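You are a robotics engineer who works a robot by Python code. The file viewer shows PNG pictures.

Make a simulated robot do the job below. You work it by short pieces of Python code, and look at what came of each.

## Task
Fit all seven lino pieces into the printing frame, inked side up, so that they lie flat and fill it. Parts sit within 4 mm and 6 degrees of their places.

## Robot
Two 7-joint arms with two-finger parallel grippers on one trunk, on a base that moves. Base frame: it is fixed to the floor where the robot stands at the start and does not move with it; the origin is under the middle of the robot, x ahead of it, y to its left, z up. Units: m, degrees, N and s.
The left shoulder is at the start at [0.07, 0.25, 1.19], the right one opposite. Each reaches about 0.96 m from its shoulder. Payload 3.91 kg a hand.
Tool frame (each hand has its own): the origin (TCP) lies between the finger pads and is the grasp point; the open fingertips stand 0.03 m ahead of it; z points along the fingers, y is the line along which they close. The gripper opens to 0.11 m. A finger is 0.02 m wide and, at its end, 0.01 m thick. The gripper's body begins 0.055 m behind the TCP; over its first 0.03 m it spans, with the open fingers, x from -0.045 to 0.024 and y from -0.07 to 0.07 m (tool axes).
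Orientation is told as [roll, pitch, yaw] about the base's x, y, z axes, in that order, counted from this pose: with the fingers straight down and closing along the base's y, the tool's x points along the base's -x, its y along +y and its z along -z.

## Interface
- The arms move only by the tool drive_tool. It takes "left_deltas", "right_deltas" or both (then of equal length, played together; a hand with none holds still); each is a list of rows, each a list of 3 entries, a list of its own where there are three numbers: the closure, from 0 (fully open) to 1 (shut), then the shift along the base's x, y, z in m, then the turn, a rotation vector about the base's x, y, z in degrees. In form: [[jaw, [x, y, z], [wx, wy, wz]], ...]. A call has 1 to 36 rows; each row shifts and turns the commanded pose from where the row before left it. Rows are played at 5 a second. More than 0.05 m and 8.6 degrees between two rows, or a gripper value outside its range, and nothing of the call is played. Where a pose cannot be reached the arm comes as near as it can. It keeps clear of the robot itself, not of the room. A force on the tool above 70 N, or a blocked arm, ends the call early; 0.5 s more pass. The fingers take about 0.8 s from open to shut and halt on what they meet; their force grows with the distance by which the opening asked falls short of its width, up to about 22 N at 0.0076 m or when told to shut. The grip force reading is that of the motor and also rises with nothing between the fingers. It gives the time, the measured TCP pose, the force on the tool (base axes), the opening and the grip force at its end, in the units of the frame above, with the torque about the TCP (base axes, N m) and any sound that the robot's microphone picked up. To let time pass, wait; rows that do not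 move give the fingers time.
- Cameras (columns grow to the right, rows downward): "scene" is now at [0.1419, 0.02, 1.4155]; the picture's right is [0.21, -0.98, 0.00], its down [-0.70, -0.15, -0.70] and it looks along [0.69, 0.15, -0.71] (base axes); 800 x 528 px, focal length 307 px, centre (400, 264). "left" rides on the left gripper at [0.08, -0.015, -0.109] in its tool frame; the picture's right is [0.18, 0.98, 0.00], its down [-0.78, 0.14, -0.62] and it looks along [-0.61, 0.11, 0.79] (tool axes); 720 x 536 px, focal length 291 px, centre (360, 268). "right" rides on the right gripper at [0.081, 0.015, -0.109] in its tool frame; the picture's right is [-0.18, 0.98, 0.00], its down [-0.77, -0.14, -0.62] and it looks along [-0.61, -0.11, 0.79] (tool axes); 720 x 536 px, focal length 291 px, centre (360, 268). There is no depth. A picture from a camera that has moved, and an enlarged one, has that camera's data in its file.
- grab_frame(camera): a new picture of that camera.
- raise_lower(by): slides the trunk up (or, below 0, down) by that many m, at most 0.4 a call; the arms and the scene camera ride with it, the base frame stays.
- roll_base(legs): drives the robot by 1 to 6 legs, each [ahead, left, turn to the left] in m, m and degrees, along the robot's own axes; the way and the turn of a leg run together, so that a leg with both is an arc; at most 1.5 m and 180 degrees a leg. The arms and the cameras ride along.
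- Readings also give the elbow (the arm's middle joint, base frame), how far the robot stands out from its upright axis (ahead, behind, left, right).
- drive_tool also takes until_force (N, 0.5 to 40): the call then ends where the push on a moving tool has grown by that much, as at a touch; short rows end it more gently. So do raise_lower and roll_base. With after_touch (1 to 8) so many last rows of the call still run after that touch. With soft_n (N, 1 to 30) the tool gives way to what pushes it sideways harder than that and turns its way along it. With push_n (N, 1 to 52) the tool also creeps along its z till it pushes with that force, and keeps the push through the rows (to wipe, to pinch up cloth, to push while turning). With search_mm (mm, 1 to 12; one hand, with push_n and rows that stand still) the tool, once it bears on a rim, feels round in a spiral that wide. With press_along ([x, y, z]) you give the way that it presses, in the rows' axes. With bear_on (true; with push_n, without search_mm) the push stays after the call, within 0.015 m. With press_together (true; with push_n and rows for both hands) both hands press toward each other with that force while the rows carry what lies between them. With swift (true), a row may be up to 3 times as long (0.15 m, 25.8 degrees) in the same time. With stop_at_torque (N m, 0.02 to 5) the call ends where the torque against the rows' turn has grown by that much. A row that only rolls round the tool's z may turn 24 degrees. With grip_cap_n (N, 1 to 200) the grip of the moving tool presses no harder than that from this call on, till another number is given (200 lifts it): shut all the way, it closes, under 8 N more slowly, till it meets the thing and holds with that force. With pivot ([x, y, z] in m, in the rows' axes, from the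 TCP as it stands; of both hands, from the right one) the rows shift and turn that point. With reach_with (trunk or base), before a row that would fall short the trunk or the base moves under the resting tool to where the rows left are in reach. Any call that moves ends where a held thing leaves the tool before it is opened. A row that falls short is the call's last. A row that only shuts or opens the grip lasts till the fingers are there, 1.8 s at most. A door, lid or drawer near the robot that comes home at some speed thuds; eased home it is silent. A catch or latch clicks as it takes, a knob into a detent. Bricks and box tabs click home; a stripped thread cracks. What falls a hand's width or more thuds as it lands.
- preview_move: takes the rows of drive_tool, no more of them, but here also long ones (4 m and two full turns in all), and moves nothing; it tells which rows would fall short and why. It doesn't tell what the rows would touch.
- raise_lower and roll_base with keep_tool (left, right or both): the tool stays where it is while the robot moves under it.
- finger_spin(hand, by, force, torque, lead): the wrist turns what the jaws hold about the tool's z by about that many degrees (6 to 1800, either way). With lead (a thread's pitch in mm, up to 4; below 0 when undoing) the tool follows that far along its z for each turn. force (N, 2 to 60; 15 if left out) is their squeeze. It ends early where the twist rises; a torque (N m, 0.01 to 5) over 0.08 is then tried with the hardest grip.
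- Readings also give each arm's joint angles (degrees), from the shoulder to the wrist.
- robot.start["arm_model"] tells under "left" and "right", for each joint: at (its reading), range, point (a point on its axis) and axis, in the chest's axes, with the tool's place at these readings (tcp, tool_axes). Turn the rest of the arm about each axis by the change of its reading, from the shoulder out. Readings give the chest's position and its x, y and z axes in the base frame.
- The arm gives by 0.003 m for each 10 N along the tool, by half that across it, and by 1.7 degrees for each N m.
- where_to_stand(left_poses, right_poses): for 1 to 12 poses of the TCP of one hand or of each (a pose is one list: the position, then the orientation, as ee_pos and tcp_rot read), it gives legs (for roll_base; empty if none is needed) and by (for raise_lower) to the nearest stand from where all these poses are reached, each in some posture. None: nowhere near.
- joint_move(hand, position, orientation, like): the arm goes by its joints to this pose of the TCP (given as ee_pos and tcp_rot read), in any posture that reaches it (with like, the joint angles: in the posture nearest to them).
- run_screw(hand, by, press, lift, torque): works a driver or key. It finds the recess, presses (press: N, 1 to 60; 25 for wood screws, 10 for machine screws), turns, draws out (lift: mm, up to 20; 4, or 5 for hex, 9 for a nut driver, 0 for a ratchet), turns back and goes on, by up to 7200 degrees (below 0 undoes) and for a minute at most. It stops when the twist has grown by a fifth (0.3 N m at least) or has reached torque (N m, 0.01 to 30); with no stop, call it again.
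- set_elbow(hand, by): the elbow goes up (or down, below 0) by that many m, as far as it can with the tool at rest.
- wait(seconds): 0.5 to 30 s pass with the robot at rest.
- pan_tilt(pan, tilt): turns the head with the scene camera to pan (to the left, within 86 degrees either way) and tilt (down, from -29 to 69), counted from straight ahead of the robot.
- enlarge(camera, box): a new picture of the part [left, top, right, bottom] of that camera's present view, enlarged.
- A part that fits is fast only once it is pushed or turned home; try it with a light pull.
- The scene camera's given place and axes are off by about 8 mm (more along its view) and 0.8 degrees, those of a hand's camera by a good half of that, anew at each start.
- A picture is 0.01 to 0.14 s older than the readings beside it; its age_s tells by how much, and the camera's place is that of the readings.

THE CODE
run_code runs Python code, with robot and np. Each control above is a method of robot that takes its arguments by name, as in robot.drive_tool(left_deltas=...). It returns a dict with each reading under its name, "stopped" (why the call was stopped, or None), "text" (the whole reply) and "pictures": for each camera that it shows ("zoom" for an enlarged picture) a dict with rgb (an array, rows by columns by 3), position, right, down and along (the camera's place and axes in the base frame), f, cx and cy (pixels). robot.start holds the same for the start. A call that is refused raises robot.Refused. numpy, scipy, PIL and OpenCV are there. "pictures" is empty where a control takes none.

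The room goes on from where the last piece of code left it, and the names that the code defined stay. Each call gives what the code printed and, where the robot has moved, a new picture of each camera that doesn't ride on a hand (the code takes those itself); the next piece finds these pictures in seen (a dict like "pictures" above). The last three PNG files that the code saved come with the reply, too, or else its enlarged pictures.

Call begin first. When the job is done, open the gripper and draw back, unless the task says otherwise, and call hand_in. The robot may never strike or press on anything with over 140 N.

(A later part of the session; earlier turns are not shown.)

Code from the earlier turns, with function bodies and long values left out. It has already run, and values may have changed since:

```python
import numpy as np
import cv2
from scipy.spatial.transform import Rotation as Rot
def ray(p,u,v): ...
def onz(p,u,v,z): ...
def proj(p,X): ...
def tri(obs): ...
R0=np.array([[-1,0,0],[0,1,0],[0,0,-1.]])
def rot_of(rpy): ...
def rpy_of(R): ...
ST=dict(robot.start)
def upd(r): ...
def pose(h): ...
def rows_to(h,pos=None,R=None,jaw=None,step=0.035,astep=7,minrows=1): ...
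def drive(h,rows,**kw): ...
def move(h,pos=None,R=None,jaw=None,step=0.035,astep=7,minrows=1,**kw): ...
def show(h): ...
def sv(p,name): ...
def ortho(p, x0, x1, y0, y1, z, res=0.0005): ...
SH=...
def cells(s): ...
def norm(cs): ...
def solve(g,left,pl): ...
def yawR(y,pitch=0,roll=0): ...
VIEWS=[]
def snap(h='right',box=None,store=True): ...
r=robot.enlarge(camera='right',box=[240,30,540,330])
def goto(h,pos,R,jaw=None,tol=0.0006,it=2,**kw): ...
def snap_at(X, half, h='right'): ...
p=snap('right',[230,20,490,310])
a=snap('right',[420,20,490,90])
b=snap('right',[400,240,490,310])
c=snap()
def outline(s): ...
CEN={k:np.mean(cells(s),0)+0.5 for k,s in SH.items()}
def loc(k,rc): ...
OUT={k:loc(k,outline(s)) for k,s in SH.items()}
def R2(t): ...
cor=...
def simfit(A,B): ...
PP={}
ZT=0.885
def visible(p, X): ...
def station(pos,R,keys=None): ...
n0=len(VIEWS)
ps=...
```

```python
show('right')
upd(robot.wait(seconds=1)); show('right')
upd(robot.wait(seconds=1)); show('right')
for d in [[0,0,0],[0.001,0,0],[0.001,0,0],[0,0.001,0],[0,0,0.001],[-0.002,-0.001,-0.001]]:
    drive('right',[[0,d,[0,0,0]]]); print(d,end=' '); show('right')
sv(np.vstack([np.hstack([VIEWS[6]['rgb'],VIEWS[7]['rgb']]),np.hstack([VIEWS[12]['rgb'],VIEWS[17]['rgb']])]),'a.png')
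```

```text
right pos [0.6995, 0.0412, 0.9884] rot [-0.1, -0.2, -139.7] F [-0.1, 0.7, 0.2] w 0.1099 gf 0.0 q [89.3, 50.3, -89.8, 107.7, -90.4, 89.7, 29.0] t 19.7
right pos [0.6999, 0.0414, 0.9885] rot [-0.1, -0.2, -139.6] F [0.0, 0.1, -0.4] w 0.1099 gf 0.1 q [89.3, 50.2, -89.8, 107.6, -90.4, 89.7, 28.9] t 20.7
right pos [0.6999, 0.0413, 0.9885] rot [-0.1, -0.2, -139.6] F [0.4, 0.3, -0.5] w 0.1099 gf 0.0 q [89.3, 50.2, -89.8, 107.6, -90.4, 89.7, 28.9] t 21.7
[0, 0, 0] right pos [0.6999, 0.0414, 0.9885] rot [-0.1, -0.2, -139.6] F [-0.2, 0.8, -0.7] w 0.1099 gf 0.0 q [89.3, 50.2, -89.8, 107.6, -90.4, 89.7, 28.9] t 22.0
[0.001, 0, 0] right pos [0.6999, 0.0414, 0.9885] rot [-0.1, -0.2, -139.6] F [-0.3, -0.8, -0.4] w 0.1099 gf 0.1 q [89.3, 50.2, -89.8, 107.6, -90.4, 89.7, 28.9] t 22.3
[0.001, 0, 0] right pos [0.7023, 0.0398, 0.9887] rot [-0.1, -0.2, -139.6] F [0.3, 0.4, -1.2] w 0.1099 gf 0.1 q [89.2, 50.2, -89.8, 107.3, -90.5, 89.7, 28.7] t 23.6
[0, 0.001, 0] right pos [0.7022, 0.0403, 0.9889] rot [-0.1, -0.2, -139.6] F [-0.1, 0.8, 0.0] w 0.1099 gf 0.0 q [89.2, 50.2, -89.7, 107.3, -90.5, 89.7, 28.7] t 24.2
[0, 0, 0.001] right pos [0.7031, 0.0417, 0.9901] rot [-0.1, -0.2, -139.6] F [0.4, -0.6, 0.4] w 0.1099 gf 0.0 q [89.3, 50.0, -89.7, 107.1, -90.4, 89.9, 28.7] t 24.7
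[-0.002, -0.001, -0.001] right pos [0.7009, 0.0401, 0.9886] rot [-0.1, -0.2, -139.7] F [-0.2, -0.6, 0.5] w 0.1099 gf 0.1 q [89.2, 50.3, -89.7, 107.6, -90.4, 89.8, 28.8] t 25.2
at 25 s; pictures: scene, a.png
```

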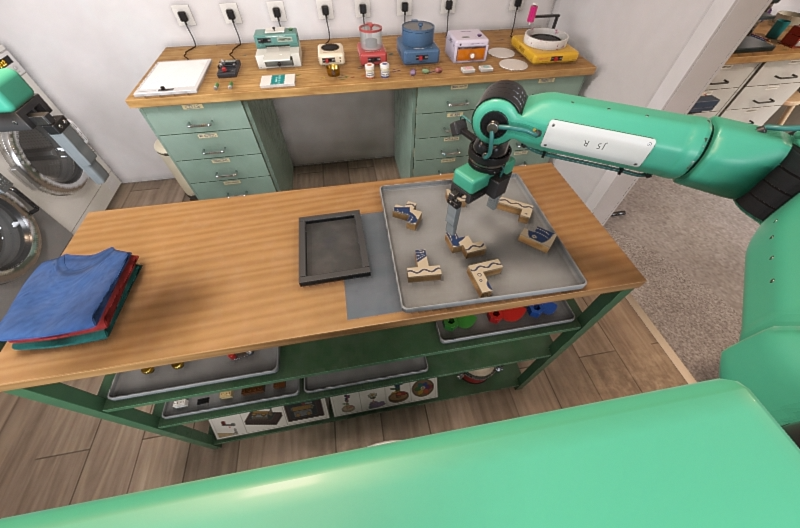

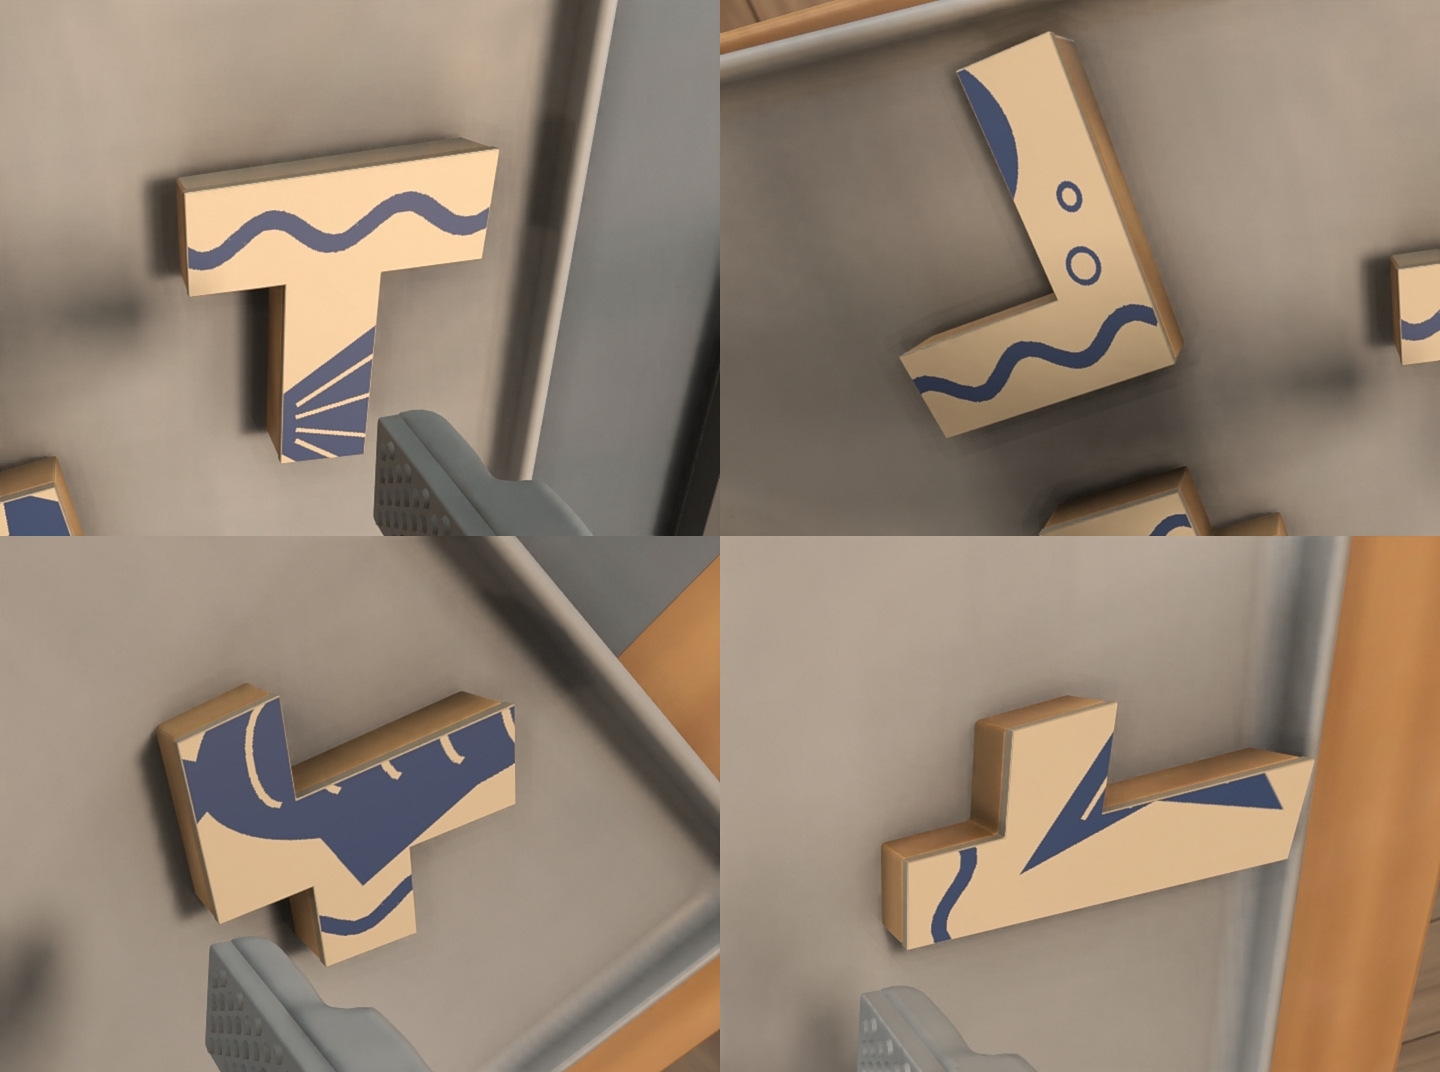

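```python
from scipy.optimize import least_squares
from scipy import ndimage as ndi
def station(pos,R,keys=None):
    move('right',pos,R); upd(robot.wait(seconds=0.6)); 
    p=snap(); p['key']=None
    for k in (keys or PP):
        X=np.r_[PP[k][:2],ZT]
        if visible(p,X) and np.linalg.norm(X-p['position'])<0.30:
            q=snap_at(X,0.062)
            if q is not None: q['key']=k
    return p
n0=len(VIEWS)
ps=[station([0.76,-0.08,0.97],yawR(-170)),
station([0.80,-0.10,0.97],yawR(-90)),
station([0.82,-0.09,0.97],yawR(0)),
station([0.86,0.09,0.99],yawR(20)),
station([0.72,0.07,0.95],yawR(30)),
station([0.62,0.06,0.96],yawR(-60))]
sv(np.vstack([np.hstack([q['rgb'][:340] for q in ps[i:i+2]]) for i in (0,2,4)]),'a.png')
print([(v['id'],v.get('key')) for v in VIEWS[n0:]]); show('right')
```

```text
[(24, None), (25, 'W'), (26, 'L'), (27, 'P'), (28, None), (29, 'L'), (30, 'P'), (31, None), (32, 'Y'), (33, 'L'), (34, 'P'), (35, None), (36, 'Y'), (37, 'L'), (38, 'F'), (39, None), (40, 'T'), (41, 'W'), (42, 'L'), (43, None), (44, 'T'), (45, 'V'), (46, 'W')]
right pos [0.6218, 0.0615, 0.9607] rot [0.0, -0.4, -59.8] F [-0.1, -0.3, -0.3] w 0.1099 gf 0.1 q [83.4, 50.7, -88.3, 120.6, -95.8, 89.3, -38.4] t 42.4
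at 42 s; pictures: scene, a.png
```

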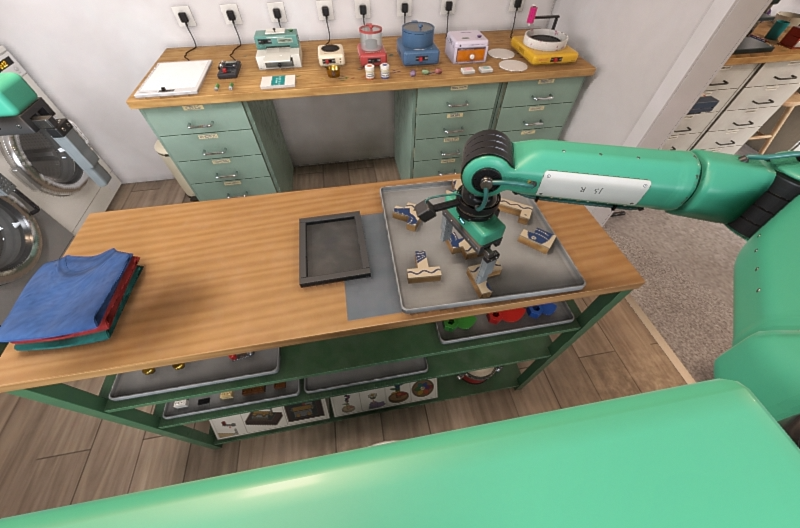

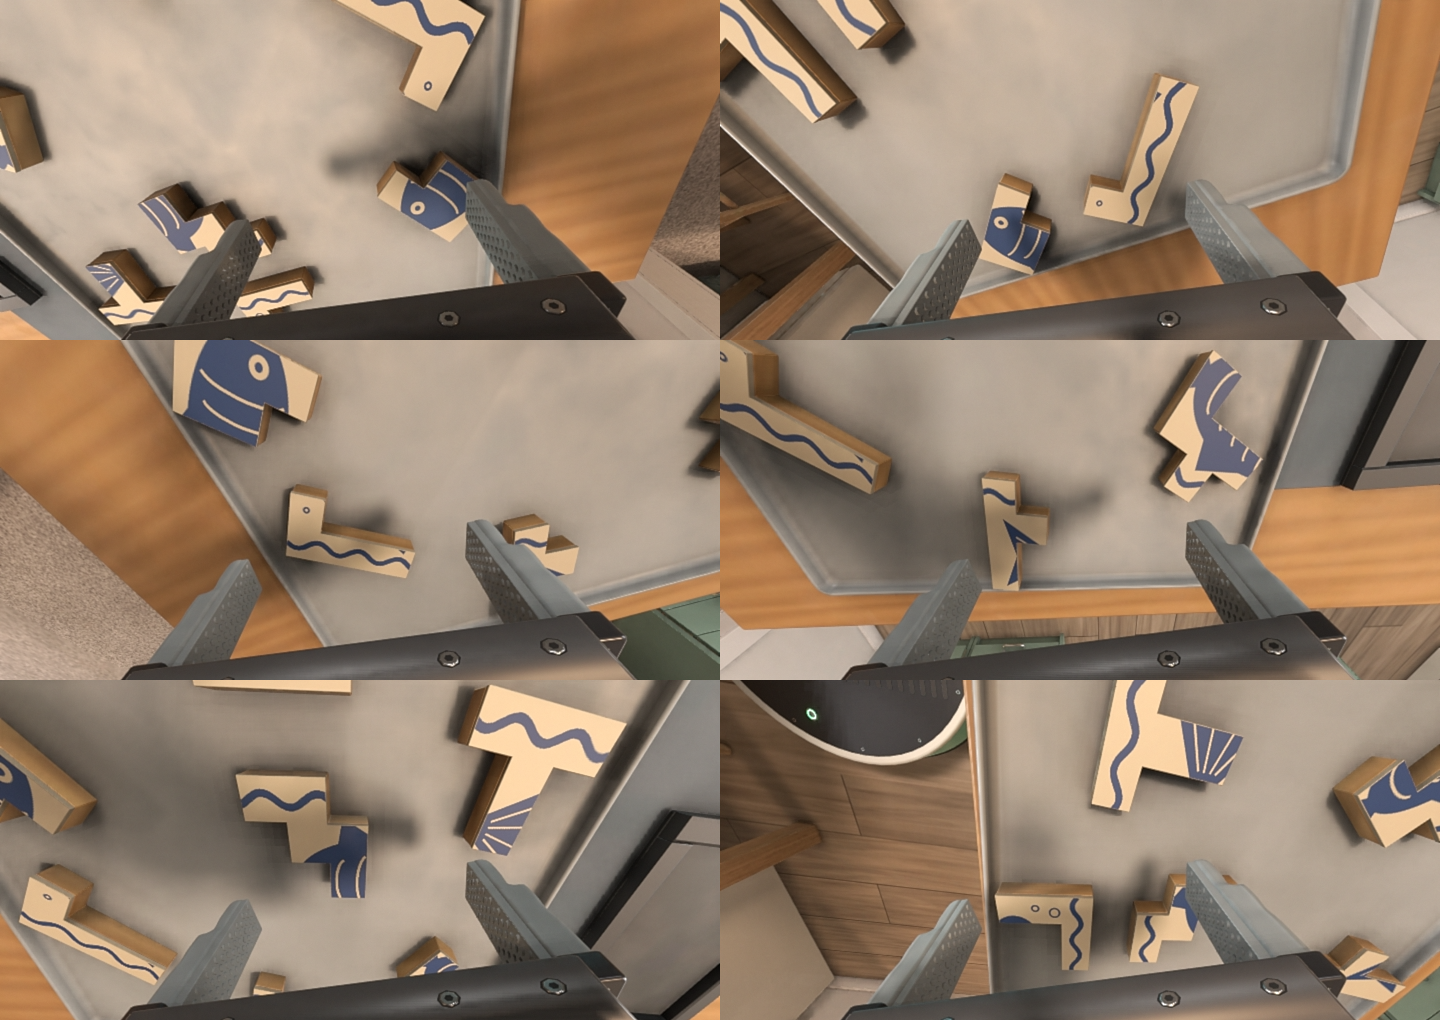

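```python
CAL={'right':np.zeros(7),'left':np.zeros(7),'scene':np.zeros(7)}
def cam(p,c=None):
    if c is None: c=CAL[p['hand']]
    B=np.array([p['right'],p['down'],p['along']],float).T
    U,_,Vt=np.linalg.svd(B);B=U@Vt
    B2=B@Rot.from_rotvec(c[:3],degrees=True).as_matrix()
    q=dict(p); q.update(position=np.array(p['position'])+B@c[3:6]*1e-3,right=B2[:,0],down=B2[:,1],along=B2[:,2],f=p['f']*(1+c[6]*0.01))
    return q
def onzs(p,uv,z):
    uv=np.asarray(uv,float)
    d=p['along']+((uv[...,0:1]-p['cx'])/p['f'])*p['right']+((uv[...,1:2]-p['cy'])/p['f'])*p['down']
    return p['position']+d*((z-p['position'][2])/d[...,2:3])
CELL=0.0234; INS=0.0003
def poly(k,cell=None,ins=None):
    cell=CELL if cell is None else cell; ins=INS if ins is None else ins
    P=OUT[k]*cell
    t=np.roll(P,-1,0)-P; t/=np.linalg.norm(t,axis=1)[:,None]
    n=np.c_[t[:,1],-t[:,0]]
    return P-ins*(n+np.roll(n,1,0)),n
def wpoly(k,pp,cell=None,ins=None):
    P,n=poly(k,cell,ins); R=R2(pp[2]); return P@R.T+pp[:2],n@R.T
def samp(img,uv):
    uv=np.asarray(uv,np.float32)
    return cv2.remap(img,np.ascontiguousarray(uv[...,0]),np.ascontiguousarray(uv[...,1]),cv2.INTER_LINEAR,borderValue=np.nan)
def fimg(p):
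    if 'fi' not in p: p['fi']=cv2.GaussianBlur(p['rgb'].astype(np.float32),(0,0),0.7)
    return p['fi']
def esamples(k,pp,sp=0.0015,marg=0.002):
    P,n=wpoly(k,pp);X=[];N=[];I=[]
    for i in range(len(P)):
        a,b=P[i],P[(i+1)%len(P)];l=np.linalg.norm(b-a)
        for s in np.arange(marg,l-marg,sp): X.append(a+(b-a)*s/l);N.append(n[i]);I.append(i)
    return np.array(X),np.array(N),np.array(I)
def topness(rgb):
    r,g,b=rgb[...,0],rgb[...,1],rgb[...,2]
    blue=(b>r*1.03)&(b>g*1.08)
    cream=(r>140)&(b/(r+1)>0.52)&(b/(r+1)<0.77)&(g/(r+1)>0.76)
    return (blue|cream)
def coarse(p,k,pp,z,rng=0.015,arng=(-3,-1.5,0,1.5,3)):
    q=cam(p);res=0.0003;h=0.06+rng
    o=ortho(q,pp[0]-h,pp[0]+h,pp[1]-h,pp[1]+h,z,res).astype(np.float32)
    m=topness(o).astype(np.float32); best=None
    n=int(0.06/res)
    for a in arng:
        P,_=wpoly(k,np.array([0,0,pp[2]+a]))
        t=np.zeros((2*n+1,2*n+1),np.uint8); cv2.fillPoly(t,[np.round((n-P[:,::-1]/res)*16).astype(np.int32)],1,shift=4)
        ring=cv2.dilate(t,np.ones((21,21),np.uint8))-t; inner=t-cv2.erode(t,np.ones((21,21),np.uint8))
        s=cv2.matchTemplate(m,inner.astype(np.float32)-ring.astype(np.float32),cv2.TM_CCORR)
        i,j=np.unravel_index(s.argmax(),s.shape)
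        if best is None or s[i,j]>best[0]: best=(s[i,j],np.array([pp[0]+h-(i+n)*res,pp[1]+h-(j+n)*res,pp[2]+a]),inner.sum())
    return best[1],best[0]/best[2]
def find_edges(p,k,pp,z,rng=0.0012,thr=12):
    q=cam(p);X,N,I=esamples(k,pp)
    s=np.arange(-rng-0.0006,rng+0.00061,0.00005)
    W=X[:,None]+N[:,None]*s[None,:,None]
    uv=proj(q,np.concatenate([W,np.full(W.shape[:2]+(1,),z)],-1))
    c=samp(fimg(p),uv)
    H_,W_=p['rgb'].shape[:2]
    ok=(uv[...,0].min(1)>1)&(uv[...,0].max(1)<W_-2)&(uv[...,1].min(1)>1)&(uv[...,1].max(1)<H_-2)
    c=np.nan_to_num(c)
    d=c[:,8:]-c[:,:-8]  # across 0.4 mm
    inside=c[:,:4].mean(1); isblue=(inside[:,2]>inside[:,0]*1.03)
    ok&=topness(inside)
    g=np.where(isblue[:,None],d[...,0],-(d[...,0]+0.6*d[...,1]))
    g[:,:8]=0;g[:,-8:]=0
    out=[]
    for i in np.where(ok)[0]:
        j=g[i].argmax()
        if g[i,j]<thr or j<=8 or j>=g.shape[1]-9: continue
        lo=j;hi=j
        while lo>0 and g[i,lo-1]>0.6*g[i,j]: lo-=1
        while hi<g.shape[1]-1 and g[i,hi+1]>0.6*g[i,j]: hi+=1
        w=g[i,lo:hi+1]-0.6*g[i,j]; jj=(w*np.arange(lo,hi+1)).sum()/w.sum()+4
        j0=int(jj);f=jj-j0
        out.append([*(uv[i,j0]*(1-f)+uv[i,j0+1]*f),I[i],isblue[i]])
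    return np.array(out).reshape(-1,4)
def eres(q,E,k,pp,z,cell=None,ins=None):
    P,n=wpoly(k,pp,cell,ins);X=onzs(q,E[:,:2],z)[:,:2];i=E[:,2].astype(int)
    return ((X-P[i])*n[i]).sum(1)*1e3
def fit_view(p,k,pp,z,free=False,rngs=(0.002,0.001,0.0007)):
    q=cam(p);pp=np.array(pp,float);cell=CELL
    for rng in rngs:
        E=find_edges(p,k,pp,z,rng)
        if len(E)<15: return pp,E,9
        f=lambda x: eres(q,E,k,np.array([x[0]*1e-3,x[1]*1e-3,x[2]]),z)
        s=least_squares(f,[pp[0]*1e3,pp[1]*1e3,pp[2]],loss='soft_l1',f_scale=0.15)
        pp=s.x*[1e-3,1e-3,1]
    return pp,E,np.median(abs(s.fun))
def draw(p,polys,E=None,col=(255,0,0)):
    im=p['rgb'].copy() if 'canvas' not in p else p['canvas'];q=cam(p)
    for P in polys: cv2.polylines(im,[np.round(proj(q,P)*16).astype(np.int32)],True,col,1,cv2.LINE_AA,4)
    if E is not None:
        for e in E: cv2.circle(im,(int(round(e[0])),int(round(e[1]))),1,(0,255,0),-1)
    return im
def p3(P,z): return np.c_[P,np.full(len(P),z)]
OBS=[]
for p in VIEWS:
    k=p.get('key')
    if not k: continue
    pp,sc=coarse(p,k,PP[k],ZT)
    pp,E,m=fit_view(p,k,pp,ZT)
    print(p['id'],k,round(sc,2),(pp*[1e3,1e3,1]).round(1),len(E),round(m,2))
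    p['pp']=pp;p['sc']=sc;p['E']=E
ims=[draw(VIEWS[i],[p3(wpoly(VIEWS[i]['key'],VIEWS[i]['pp'])[0],ZT)],VIEWS[i]['E']) for i in (6,12,29,41)]
sv(np.vstack([np.hstack(ims[:2]),np.hstack(ims[2:])]),'a.png')
```

```text
6 T 0.81 [628.6 131.8   8.6] 159 0.06
7 V 0.88 [616.1   3.9  18. ] 169 0.04
8 W 0.82 [699.3  37.5  18.4] 143 0.09
10 V 0.66 [617.4  13.6  18.3] 169 0.09
11 W 0.86 [700.2  47.1  18.5] 154 0.16
12 F 0.86 [794.5 174.6 -20.4] 155 0.17
14 T 0.74 [640.6 141.9   8.6] 124 0.07
15 V 0.56 [627.9  14.2  17.9] 120 0.08
16 W 0.82 [710.9  47.6  18.4] 153 0.09
17 Y 0.8 [895.2  48.8   3.6] 156 0.07
19 T 0.86 [648.9 138.4   8.5] 154 0.17
20 V 0.9 [636.   11.5  17.9] 171 0.15
21 W 0.83 [718.7  44.9  18.4] 153 0.16
22 L 0.7 [847.9 -95.2 -22.6] 148 0.05
23 P 0.36 [ 745.9 -131.2  -33. ] 39 0.08
25 W 0.59 [721.   37.1  18.6] 106 0.22
26 L 0.37 [ 850.3 -102.4  -22.7] 89 0.04
27 P 0.53 [ 748.9 -138.4  -33.2] 108 0.27
29 L 0.85 [841.7 -94.  -22.7] 169 0.1
30 P 0.9 [ 740.2 -129.8  -33.4] 136 0.22
32 Y 0.36 [886.8  36.7   3.8] 63 0.08
33 L 0.78 [ 832.5 -105.5  -22.7] 148 0.07
34 P 0.59 [ 730.3 -141.3  -33.1] 104 0.15
36 Y 0.58 [886.8  36.5   3.6] 116 0.24
37 L 0.65 [ 832.8 -104.3  -22.9] 129 0.21
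38 F 0.78 [798.1 162.3 -20.5] 155 0.2
40 T 0.72 [631.3 126.6   8.5] 158 0.24
41 W 0.73 [700.9  33.5  18.2] 134 0.25
42 L 0.69 [ 828.  -103.6  -22.7] 156 0.06
44 T 0.74 [631.9 142.1   8.2] 134 0.2
45 V 0.86 [618.8  15.3  17.9] 163 0.13
46 W 0.62 [701.5  48.5  18.2] 104 0.13
at 42 s; pictures: a.png
```

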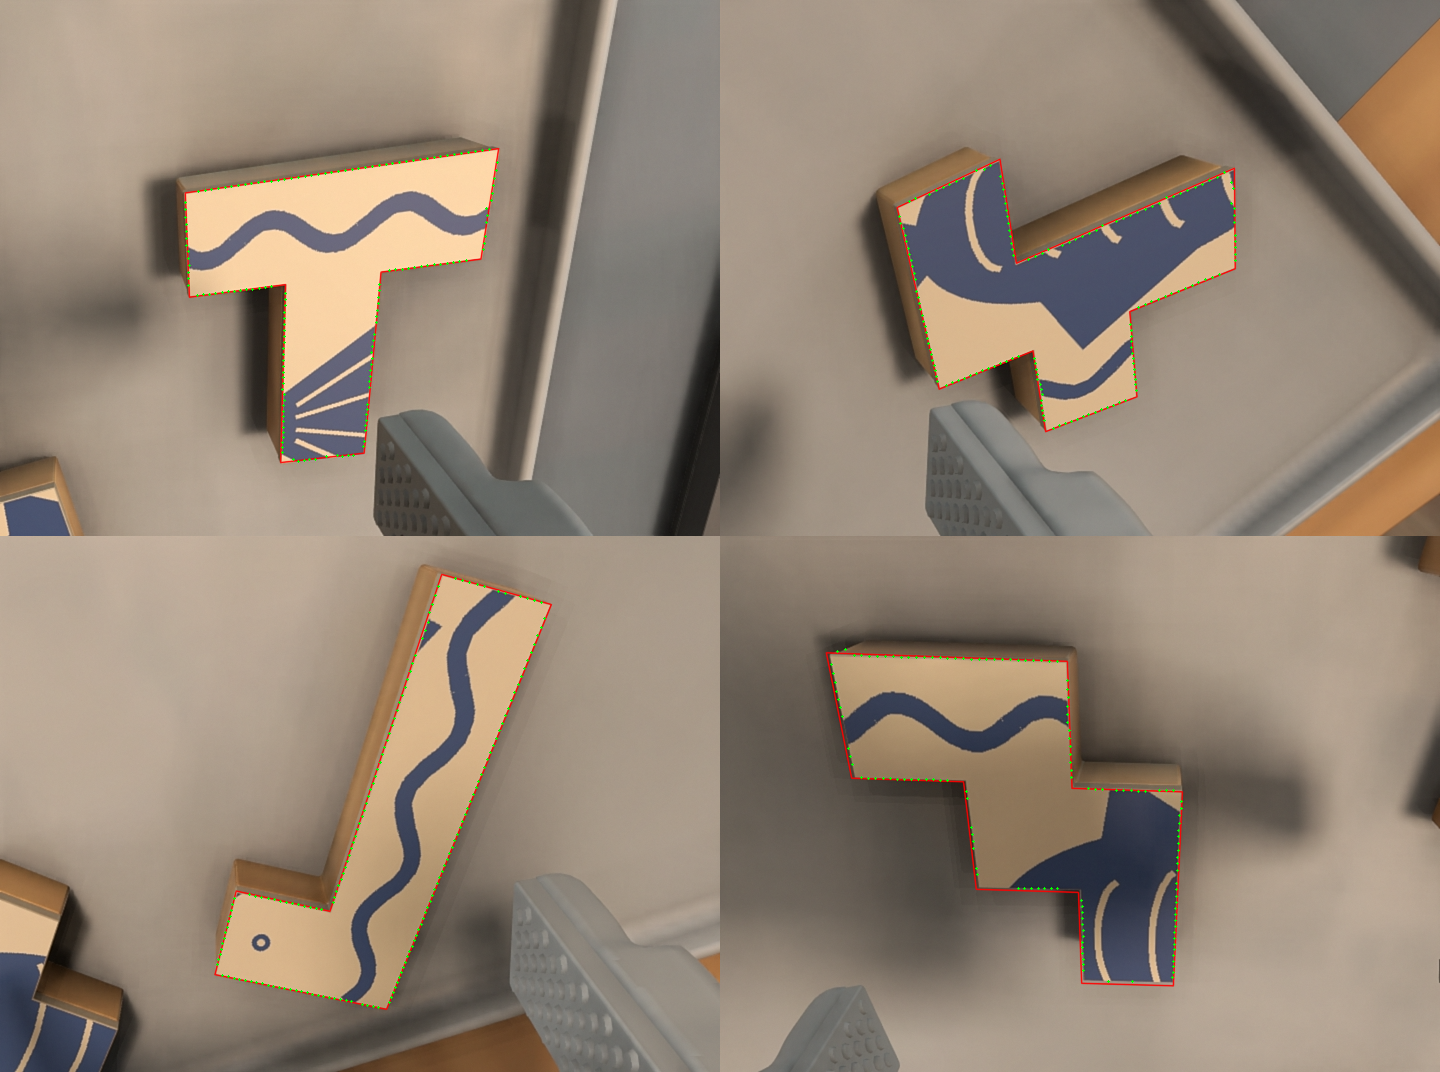

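```python
KS=list(SH)
def bundle(views,fixf=True):
    global ZT,CELL,INS
    def unpack(x):
        c=np.r_[x[:6],0 if fixf else x[6]]; z=x[7]*1e-3; cell=x[8]*1e-3; ins=x[9]*1e-3
        pp={k:x[10+3*i:13+3*i]*[1e-3,1e-3,1] for i,k in enumerate(KS)}
        return c,z,cell,ins,pp
    def f(x):
        c,z,cell,ins,pp=unpack(x)
        return np.concatenate([eres(cam(p,c),p['E'],p['key'],pp[p['key']],z,cell,ins) for p in views]+[x[6:7]*0.1])
    x0=np.r_[CAL['right'],ZT*1e3,CELL*1e3,INS*1e3,np.concatenate([PP[k]*[1e3,1e3,1] for k in KS])]
    s=least_squares(f,x0); s=least_squares(f,s.x,loss='soft_l1',f_scale=0.2)
    c,ZT,CELL,INS,pp=unpack(s.x); CAL['right']=c; PP.update(pp)
    print('cal',c.round(3),'z',ZT,'cell',CELL,'ins',INS,'med',np.median(abs(s.fun)))
vs=[p for p in VIEWS if p.get('key') and len(p['E'])>80]
bundle(vs)
for p in vs:
    pp,E,m=fit_view(p,p['key'],PP[p['key']],ZT); p['E']=E;p['pp']=pp
bundle(vs)
for p in vs:
    pp,E,m=fit_view(p,p['key'],PP[p['key']],ZT); p['E']=E;p['pp']=pp
    print(p['id'],p['key'],((pp-PP[p['key']])*[1e3,1e3,1]).round(2),len(E),round(m,2))
print({k:v.round(4) for k,v in PP.items()})
```

```text
cal [-2.8600e-01 -2.8500e-01 -4.1000e-02  3.1570e+00 -4.6903e+01  7.2225e+01
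  0.0000e+00] z 0.7938807928006898 cell 0.0241294040741211 ins 0.0005020716805635729 med 0.3232954634972147
cal [-2.7100e-01 -2.8400e-01 -4.9000e-02  3.1620e+00 -4.7626e+01  7.3261e+01
  0.0000e+00] z 0.7926042909116897 cell 0.024102633718093847 ins 0.0004907267760744617 med 0.31469846425516335
6 T [0.37 0.51 0.19] 162 0.1
7 V [0.92 0.33 0.09] 174 0.11
8 W [ 1.55  0.19 -0.1 ] 150 0.16
10 V [-2.05  1.57  0.18] 174 0.11
11 W [-1.83  1.5  -0.02] 163 0.08
12 F [-1.13  1.14  0.6 ] 163 0.16
14 T [-0.29  0.19  0.16] 126 0.12
15 V [-0.27 -0.19  0.01] 120 0.14
16 W [ 0.28 -0.31 -0.13] 161 0.11
17 Y [0.36 0.03 0.05] 164 0.08
19 T [ 0.31 -0.32  0.04] 165 0.07
20 V [0.46 0.06 0.17] 174 0.06
21 W [ 0.63 -0.14 -0.07] 163 0.12
22 L [-0.01  0.14  0.23] 151 0.05
25 W [-0.57  1.11  0.19] 109 0.16
26 L [-0.08  0.12  0.16] 93 0.04
27 P [ 0.04  0.11 -0.07] 109 0.13
29 L [-0.15 -0.25  0.09] 174 0.07
30 P [-0.53 -0.51 -0.14] 137 0.11
33 L [ 1.14  0.02 -0.06] 155 0.18
34 P [0.41 0.07 0.03] 106 0.13
36 Y [-0.52 -0.04 -0.01] 118 0.09
37 L [ 0.04 -0.65 -0.05] 131 0.1
38 F [ 1.2  -1.22  0.49] 159 0.17
40 T [-0.35 -0.1   0.13] 164 0.09
41 W [-0.38  0.45 -0.15] 152 0.14
42 L [-0.56  0.18 -0.2 ] 172 0.27
44 T [ 0.02 -0.29 -0.13] 136 0.05
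45 V [-0.07 -0.2  -0.15] 167 0.11
46 W [ 0.09 -0.55 -0.14] 110 0.04
{'T': array([0.6383, 0.1344, 8.3526]), 'V': array([6.24800e-01, 3.50000e-03, 1.77669e+01]), 'W': array([ 0.7098,  0.0379, 18.5058]), 'Y': array([0.8986, 0.0387, 3.5157]), 'L': array([  0.8424,  -0.1054, -22.849 ]), 'P': array([  0.7379,  -0.1422, -33.2623]), 'F': array([  0.8059,   0.169 , -21.0886])}
at 42 s; pictures: none, as the robot has not moved
```

```python
CAL['right']=np.array([-0.27,-0.28,-0.05,3.2,7.0,3.0,0]); ZT=0.88
n0=len(VIEWS)
ps=[station([0.66,0.08,0.99],yawR(0,pitch=25)),
station([0.70,0.08,1.0],yawR(0,pitch=-20)),
station([0.68,0.03,1.0],yawR(0,roll=22)),
station([0.68,0.13,1.0],yawR(0,roll=-25)),
station([0.68,0.08,0.99],yawR(-90,pitch=25)),
station([0.66,0.07,1.0],yawR(12))]
sv(np.vstack([np.hstack([q['rgb'][:340] for q in ps[i:i+2]]) for i in (0,2,4)]),'a.png')
print([(v['id'],v.get('key')) for v in VIEWS[n0:]]); show('right')
for p in VIEWS[n0:]:
    k=p.get('key')
    if not k: continue
    pp,sc=coarse(p,k,PP[k],ZT)
    pp,E,m=fit_view(p,k,pp,ZT)
    print(p['id'],k,round(sc,2),(pp*[1e3,1e3,1]).round(1),len(E),round(m,2))
    p['pp']=pp;p['sc']=sc;p['E']=E
vs=[p for p in VIEWS if p.get('key') and len(p['E'])>80 and p['id']>23 and p['sc']>0.3]
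bundle(vs)
for p in vs:
    pp,E,m=fit_view(p,p['key'],PP[p['key']],ZT); p['E']=E;p['pp']=pp
bundle(vs)
for p in vs:
    pp,E,m=fit_view(p,p['key'],PP[p['key']],ZT); p['E']=E;p['pp']=pp
    print(p['id'],p['key'],((pp-PP[p['key']])*[1e3,1e3,1]).round(2),len(E),round(m,2))
print({k:v.round(4) for k,v in PP.items()})
```

```text
[(47, None), (48, 'T'), (49, 'V'), (50, None), (51, 'V'), (52, 'W'), (53, None), (54, 'T'), (55, 'V'), (56, 'W'), (57, None), (58, 'T'), (59, 'V'), (60, 'W'), (61, None), (62, 'T'), (63, 'W'), (64, 'F'), (65, None), (66, 'T'), (67, 'V'), (68, 'W')]
right pos [0.659, 0.0722, 0.9972] rot [-0.1, 0.1, 12.2] F [-0.4, 0.2, 0.5] w 0.1099 gf 0.1 q [88.2, 47.8, -92.2, 113.3, -92.7, 87.1, -114.7] t 61.0
48 T 0.86 [640.8 134.    8.6] 164 0.13
49 V 0.61 [627.6   2.4  18. ] 138 0.16
51 V 0.43 [623.    2.3  17.6] 74 0.1
52 W 0.86 [708.7  37.3  18.3] 162 0.23
54 T 0.76 [638.2 134.5   8.5] 162 0.14
55 V 0.95 [624.8   3.1  17.7] 169 0.11
56 W 0.88 [710.5  37.3  18.3] 158 0.19
58 T 0.91 [638.2 136.    8.5] 158 0.09
59 V 0.74 [625.1   4.8  17.9] 176 0.13
60 W 0.89 [710.6  39.   18.4] 160 0.08
62 T 0.78 [637.5 133.    8.5] 161 0.12
63 W 0.64 [709.8  36.2  18.4] 122 0.09
64 F 0.75 [807.  167.1 -20.5] 158 0.13
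66 T 0.87 [639.2 135.6   8.6] 161 0.09
67 V 0.84 [626.2   4.6  17.9] 173 0.13
68 W 0.86 [711.7  38.8  18.5] 162 0.11
cal [-0.052 -0.464 -0.184  4.219  5.154  6.537  0.   ] z 0.8778754100096019 cell 0.02402433681779147 ins 0.0005130676841683446 med 0.27071126742599516
cal [-0.049 -0.474 -0.189  4.282  5.138  6.581  0.   ] z 0.8778798857594136 cell 0.02402613811294074 ins 0.0005191822121246167 med 0.27314159670367666
25 W [-0.17  0.23  0.57] 109 0.12
26 L [-0.44 -0.07  0.17] 94 0.05
27 P [-0.28 -0.11  0.03] 108 0.18
29 L [0.61 0.69 0.09] 174 0.07
30 P [ 0.12  0.25 -0.03] 138 0.11
33 L [ 0.93 -0.07  0.08] 154 0.21
34 P [ 0.09 -0.53 -0.  ] 90 0.18
36 Y [ 0. -0.  0.] 118 0.09
37 L [-0.4  -0.74  0.29] 129 0.04
38 F [ 0.16 -0.5  -0.06] 160 0.14
40 T [-0.13 -0.56 -0.02] 160 0.07
41 W [-0.26 -0.04  0.01] 153 0.14
42 L [-0.66  0.13  0.1 ] 163 0.22
44 T [ 0.17  0.24 -0.25] 134 0.06
45 V [-0.19  0.08 -0.06] 167 0.15
46 W [-0.15  0.24 -0.09] 110 0.05
48 T [ 0.81 -0.9   0.11] 163 0.11
49 V [ 1.11 -1.51  0.32] 138 0.17
52 W [-0.41 -0.81 -0.08] 162 0.14
54 T [-0.33  0.3   0.01] 164 0.08
55 V [-0.17  0.1   0.04] 169 0.1
56 W [0.26 0.1  0.05] 157 0.1
58 T [-0.16  0.11 -0.13] 156 0.05
59 V [-0.12 -0.31  0.02] 175 0.12
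60 W [-0.01 -0.15  0.1 ] 159 0.06
62 T [-0.09 -0.18  0.12] 162 0.14
63 W [ 0.49 -0.04  0.16] 123 0.15
64 F [-0.24  0.37 -0.  ] 156 0.13
66 T [0.51 0.3  0.08] 163 0.05
67 V [0.87 0.55 0.14] 174 0.09
68 W [0.87 0.62 0.21] 161 0.09
{'T': array([0.6381, 0.1348, 8.4775]), 'V': array([6.24800e-01, 4.60000e-03, 1.77999e+01]), 'W': array([ 0.7094,  0.0386, 18.4188]), 'Y': array([0.8974, 0.039 , 3.5517]), 'L': array([  0.8426,  -0.1054, -22.8911]), 'P': array([  0.7385,  -0.1419, -33.2988]), 'F': array([  0.8064,   0.1683, -20.5805])}
at 61 s; pictures: scene, a.png
```

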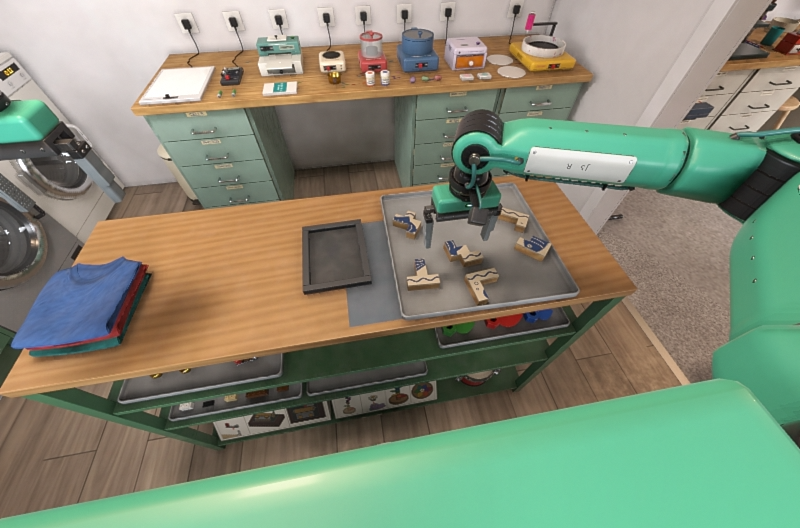

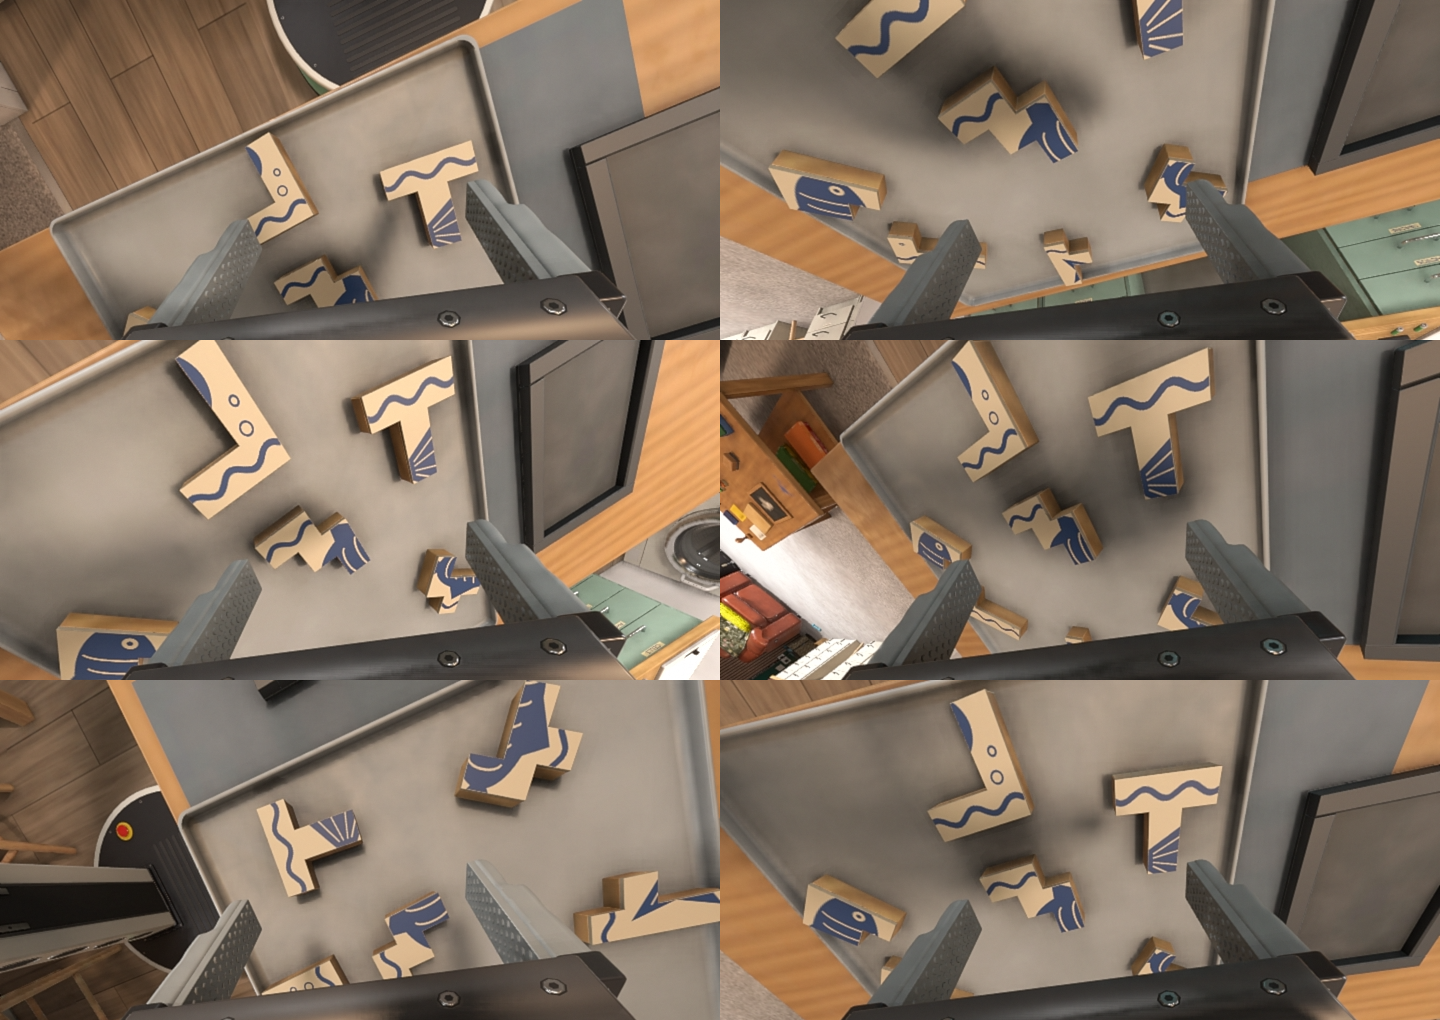

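```python
CELL=0.024;INS=0.0005
def tool2w(p,X): return np.asarray(X)@p['tcp'][1].T+p['tcp'][0]
ims=[]
for sgn,box in [(-1,[190,200,290,290]),(1,[440,160,540,250])]:
    p=snap('right',box,store=False)
    y=sgn*ST['right_width']/2
    polys=[tool2w(p,[[0.01,y,0.03],[-0.01,y,0.03],[-0.01,y,0.0],[0.01,y,0.0]]),tool2w(p,[[0.01,y,0.03],[0.01,y+sgn*0.01,0.03],[0.01,y+sgn*0.01,0.0],[0.01,y,0.0]])]
    ims.append(draw(p,polys))
sv(np.hstack(ims),'a.png')
FV=[]
for pos,R in [([0.70,0.335,0.98],yawR(12)),([0.69,0.33,0.97],yawR(-78)),([0.68,0.33,0.98],yawR(-168)),([0.695,0.32,0.97],yawR(57))][:3]:
    move('right',pos,R); upd(robot.wait(seconds=0.8)); show('right')
    p=snap_at([0.69,0.335,0.868],0.11); FV.append(p)
sv(np.hstack([p['rgb'] for p in FV]),'b.png')
```

```text
right pos [0.701, 0.3336, 0.9824] rot [-0.2, 0.1, 12.2] F [-0.5, 0.1, 0.3] w 0.1099 gf 0.0 q [86.2, 9.4, -91.1, 78.2, -93.5, 87.4, -111.4] t 64.5
right pos [0.6904, 0.3292, 0.9696] rot [0.5, -0.5, -78.3] F [-0.9, 0.5, 0.2] w 0.1099 gf 0.0 q [83.9, 10.2, -90.1, 81.0, -96.5, 88.1, -18.8] t 68.3
right pos [0.6789, 0.3309, 0.9791] rot [0.0, 0.2, -167.8] F [0.3, -0.6, 0.4] w 0.1099 gf 0.1 q [82.2, 10.5, -86.4, 83.0, -98.3, 91.0, 71.9] t 72.7
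at 73 s; pictures: scene, a.png
```

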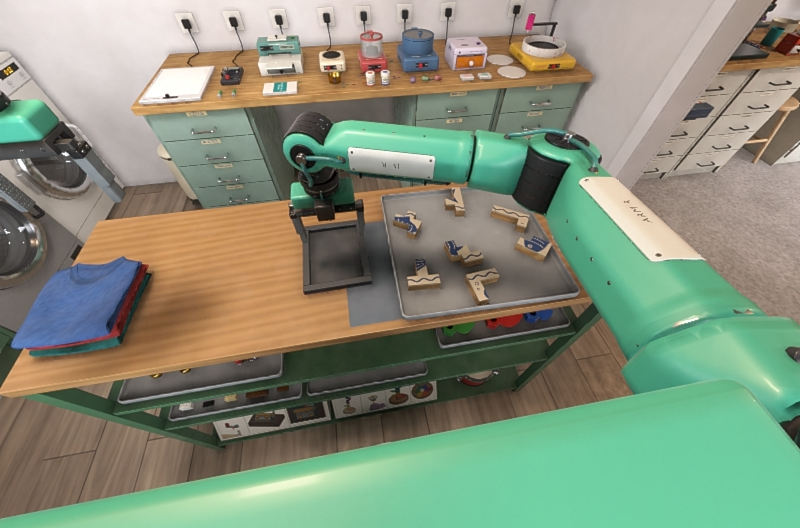

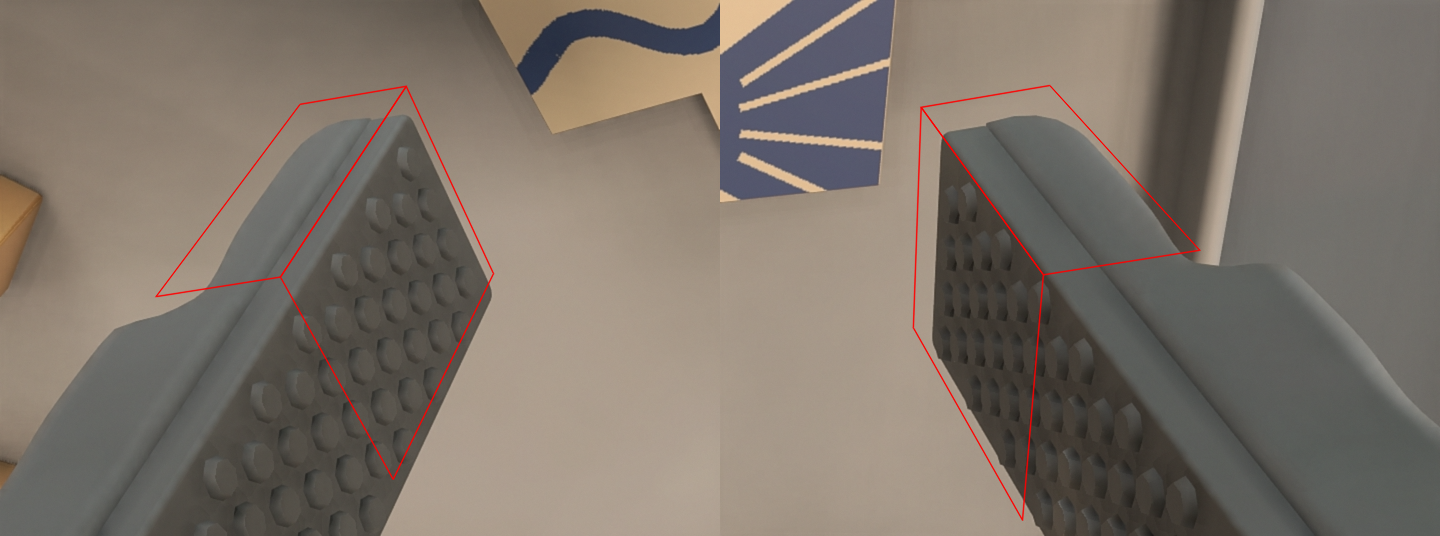

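```python
FR=np.array([0.69,0.335,12.5]); 
def fortho(p,z,hx=0.11,hy=0.085,res=0.00025,fr=None,c=(0,0)):
    fr=FR if fr is None else fr
    a=np.arange(hx,-hx,-res)+c[0];b=np.arange(hy,-hy,-res)+c[1]
    A,B=np.meshgrid(a,b,indexing='ij');W=np.stack([A,B],-1)@R2(fr[2]).T+fr[:2]
    uv=proj(cam(p),np.concatenate([W,np.full(A.shape+(1,),z)],-1)).astype(np.float32)
    return cv2.remap(np.ascontiguousarray(p['rgb']),uv[...,0],uv[...,1],cv2.INTER_CUBIC)
sv(np.hstack([fortho(p,0.868,res=0.00033) for p in FV]),'b.png')
```

```text
at 73 s; pictures: b.png
```

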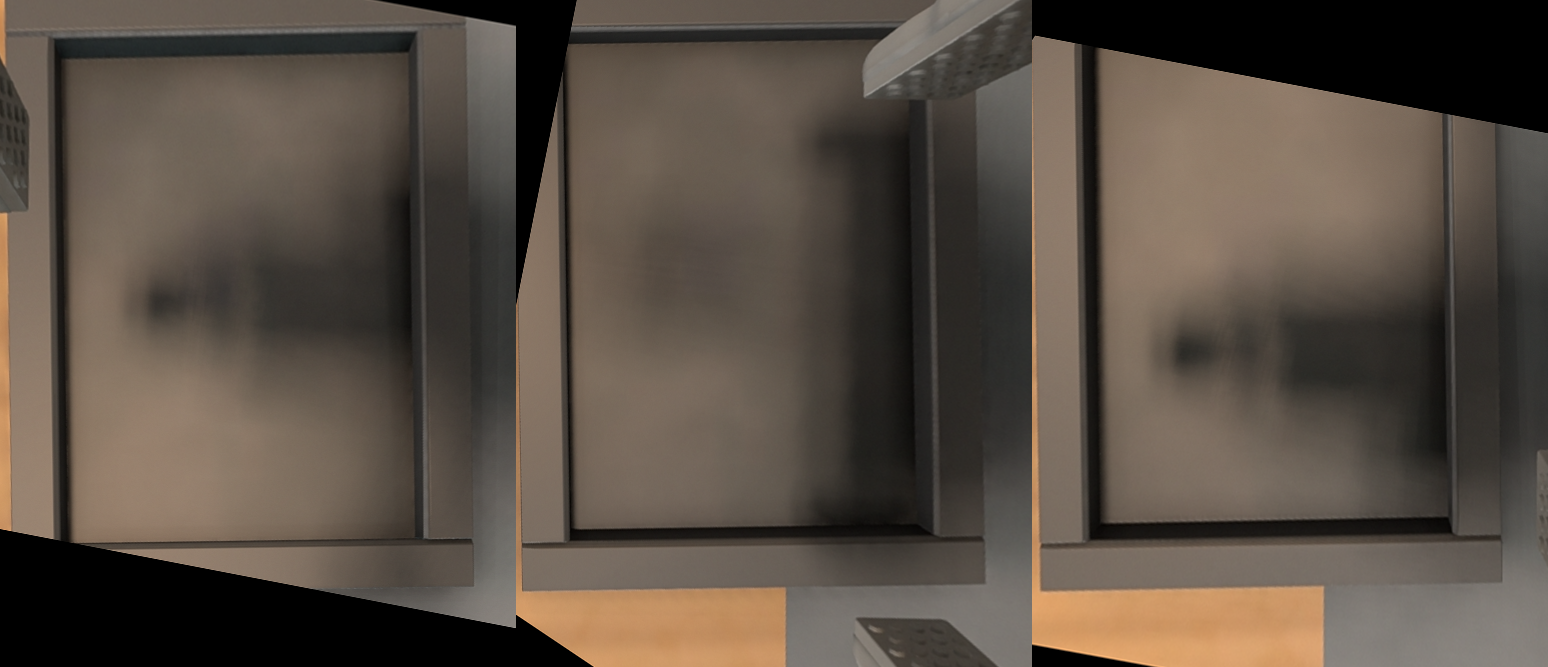

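```python
FR=np.array([0.7043,0.3443,13.3])
def f2w(a,b,z=None,fr=None):
    fr=FR if fr is None else fr
    w=R2(fr[2])@np.array([a,b])+fr[:2]
    return w if z is None else np.r_[w,z]
FV=[]
def fstation(a,b,z,yaw):
    move('right',f2w(a,b,z),yawR(FR[2]+yaw)); upd(robot.wait(seconds=0.8)); show('right')
    p0=snap(); out=[]
    for (ca,cb) in [(0.085,0.06),(0.085,-0.06),(-0.085,0.06),(-0.085,-0.06)]:
        X=f2w(ca,cb,0.868)
        if visible(cam(p0),X):
            q=snap_at(X,0.04); q['corner']=(ca,cb); out.append(q)
    FV.append((p0,out)); return p0
ps=[fstation(0.012,0,0.99,-180),fstation(0,0.0,1.0,-90),fstation(-0.012,0,0.99,0)]
sv(np.hstack([fortho(p,0.868,res=0.00033) for p in ps]),'b.png')
print([[q['corner'] for q in o] for _,o in FV])
```

```text
right pos [0.716, 0.3472, 0.9909] rot [0.1, 0.1, -167.1] F [0.3, 0.2, -0.5] w 0.1099 gf 0.0 q [83.6, 7.0, -85.8, 73.5, -97.4, 91.3, 65.0] t 74.4
right pos [0.7057, 0.3454, 0.9988] rot [-0.2, 0.2, -76.5] F [0.2, 0.4, 0.4] w 0.1099 gf 0.1 q [85.6, 7.9, -87.8, 76.0, -94.4, 90.3, -23.6] t 78.1
right pos [0.6925, 0.341, 0.9896] rot [-0.2, 0.0, 13.5] F [0.5, -0.2, -0.6] w 0.1099 gf 0.0 q [86.3, 8.8, -90.2, 79.1, -93.6, 88.6, -111.2] t 81.9
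[[(0.085, 0.06), (0.085, -0.06), (-0.085, 0.06), (-0.085, -0.06)], [(0.085, 0.06), (0.085, -0.06), (-0.085, 0.06), (-0.085, -0.06)], [(0.085, 0.06), (0.085, -0.06), (-0.085, 0.06), (-0.085, -0.06)]]
at 82 s; pictures: scene, b.png
```

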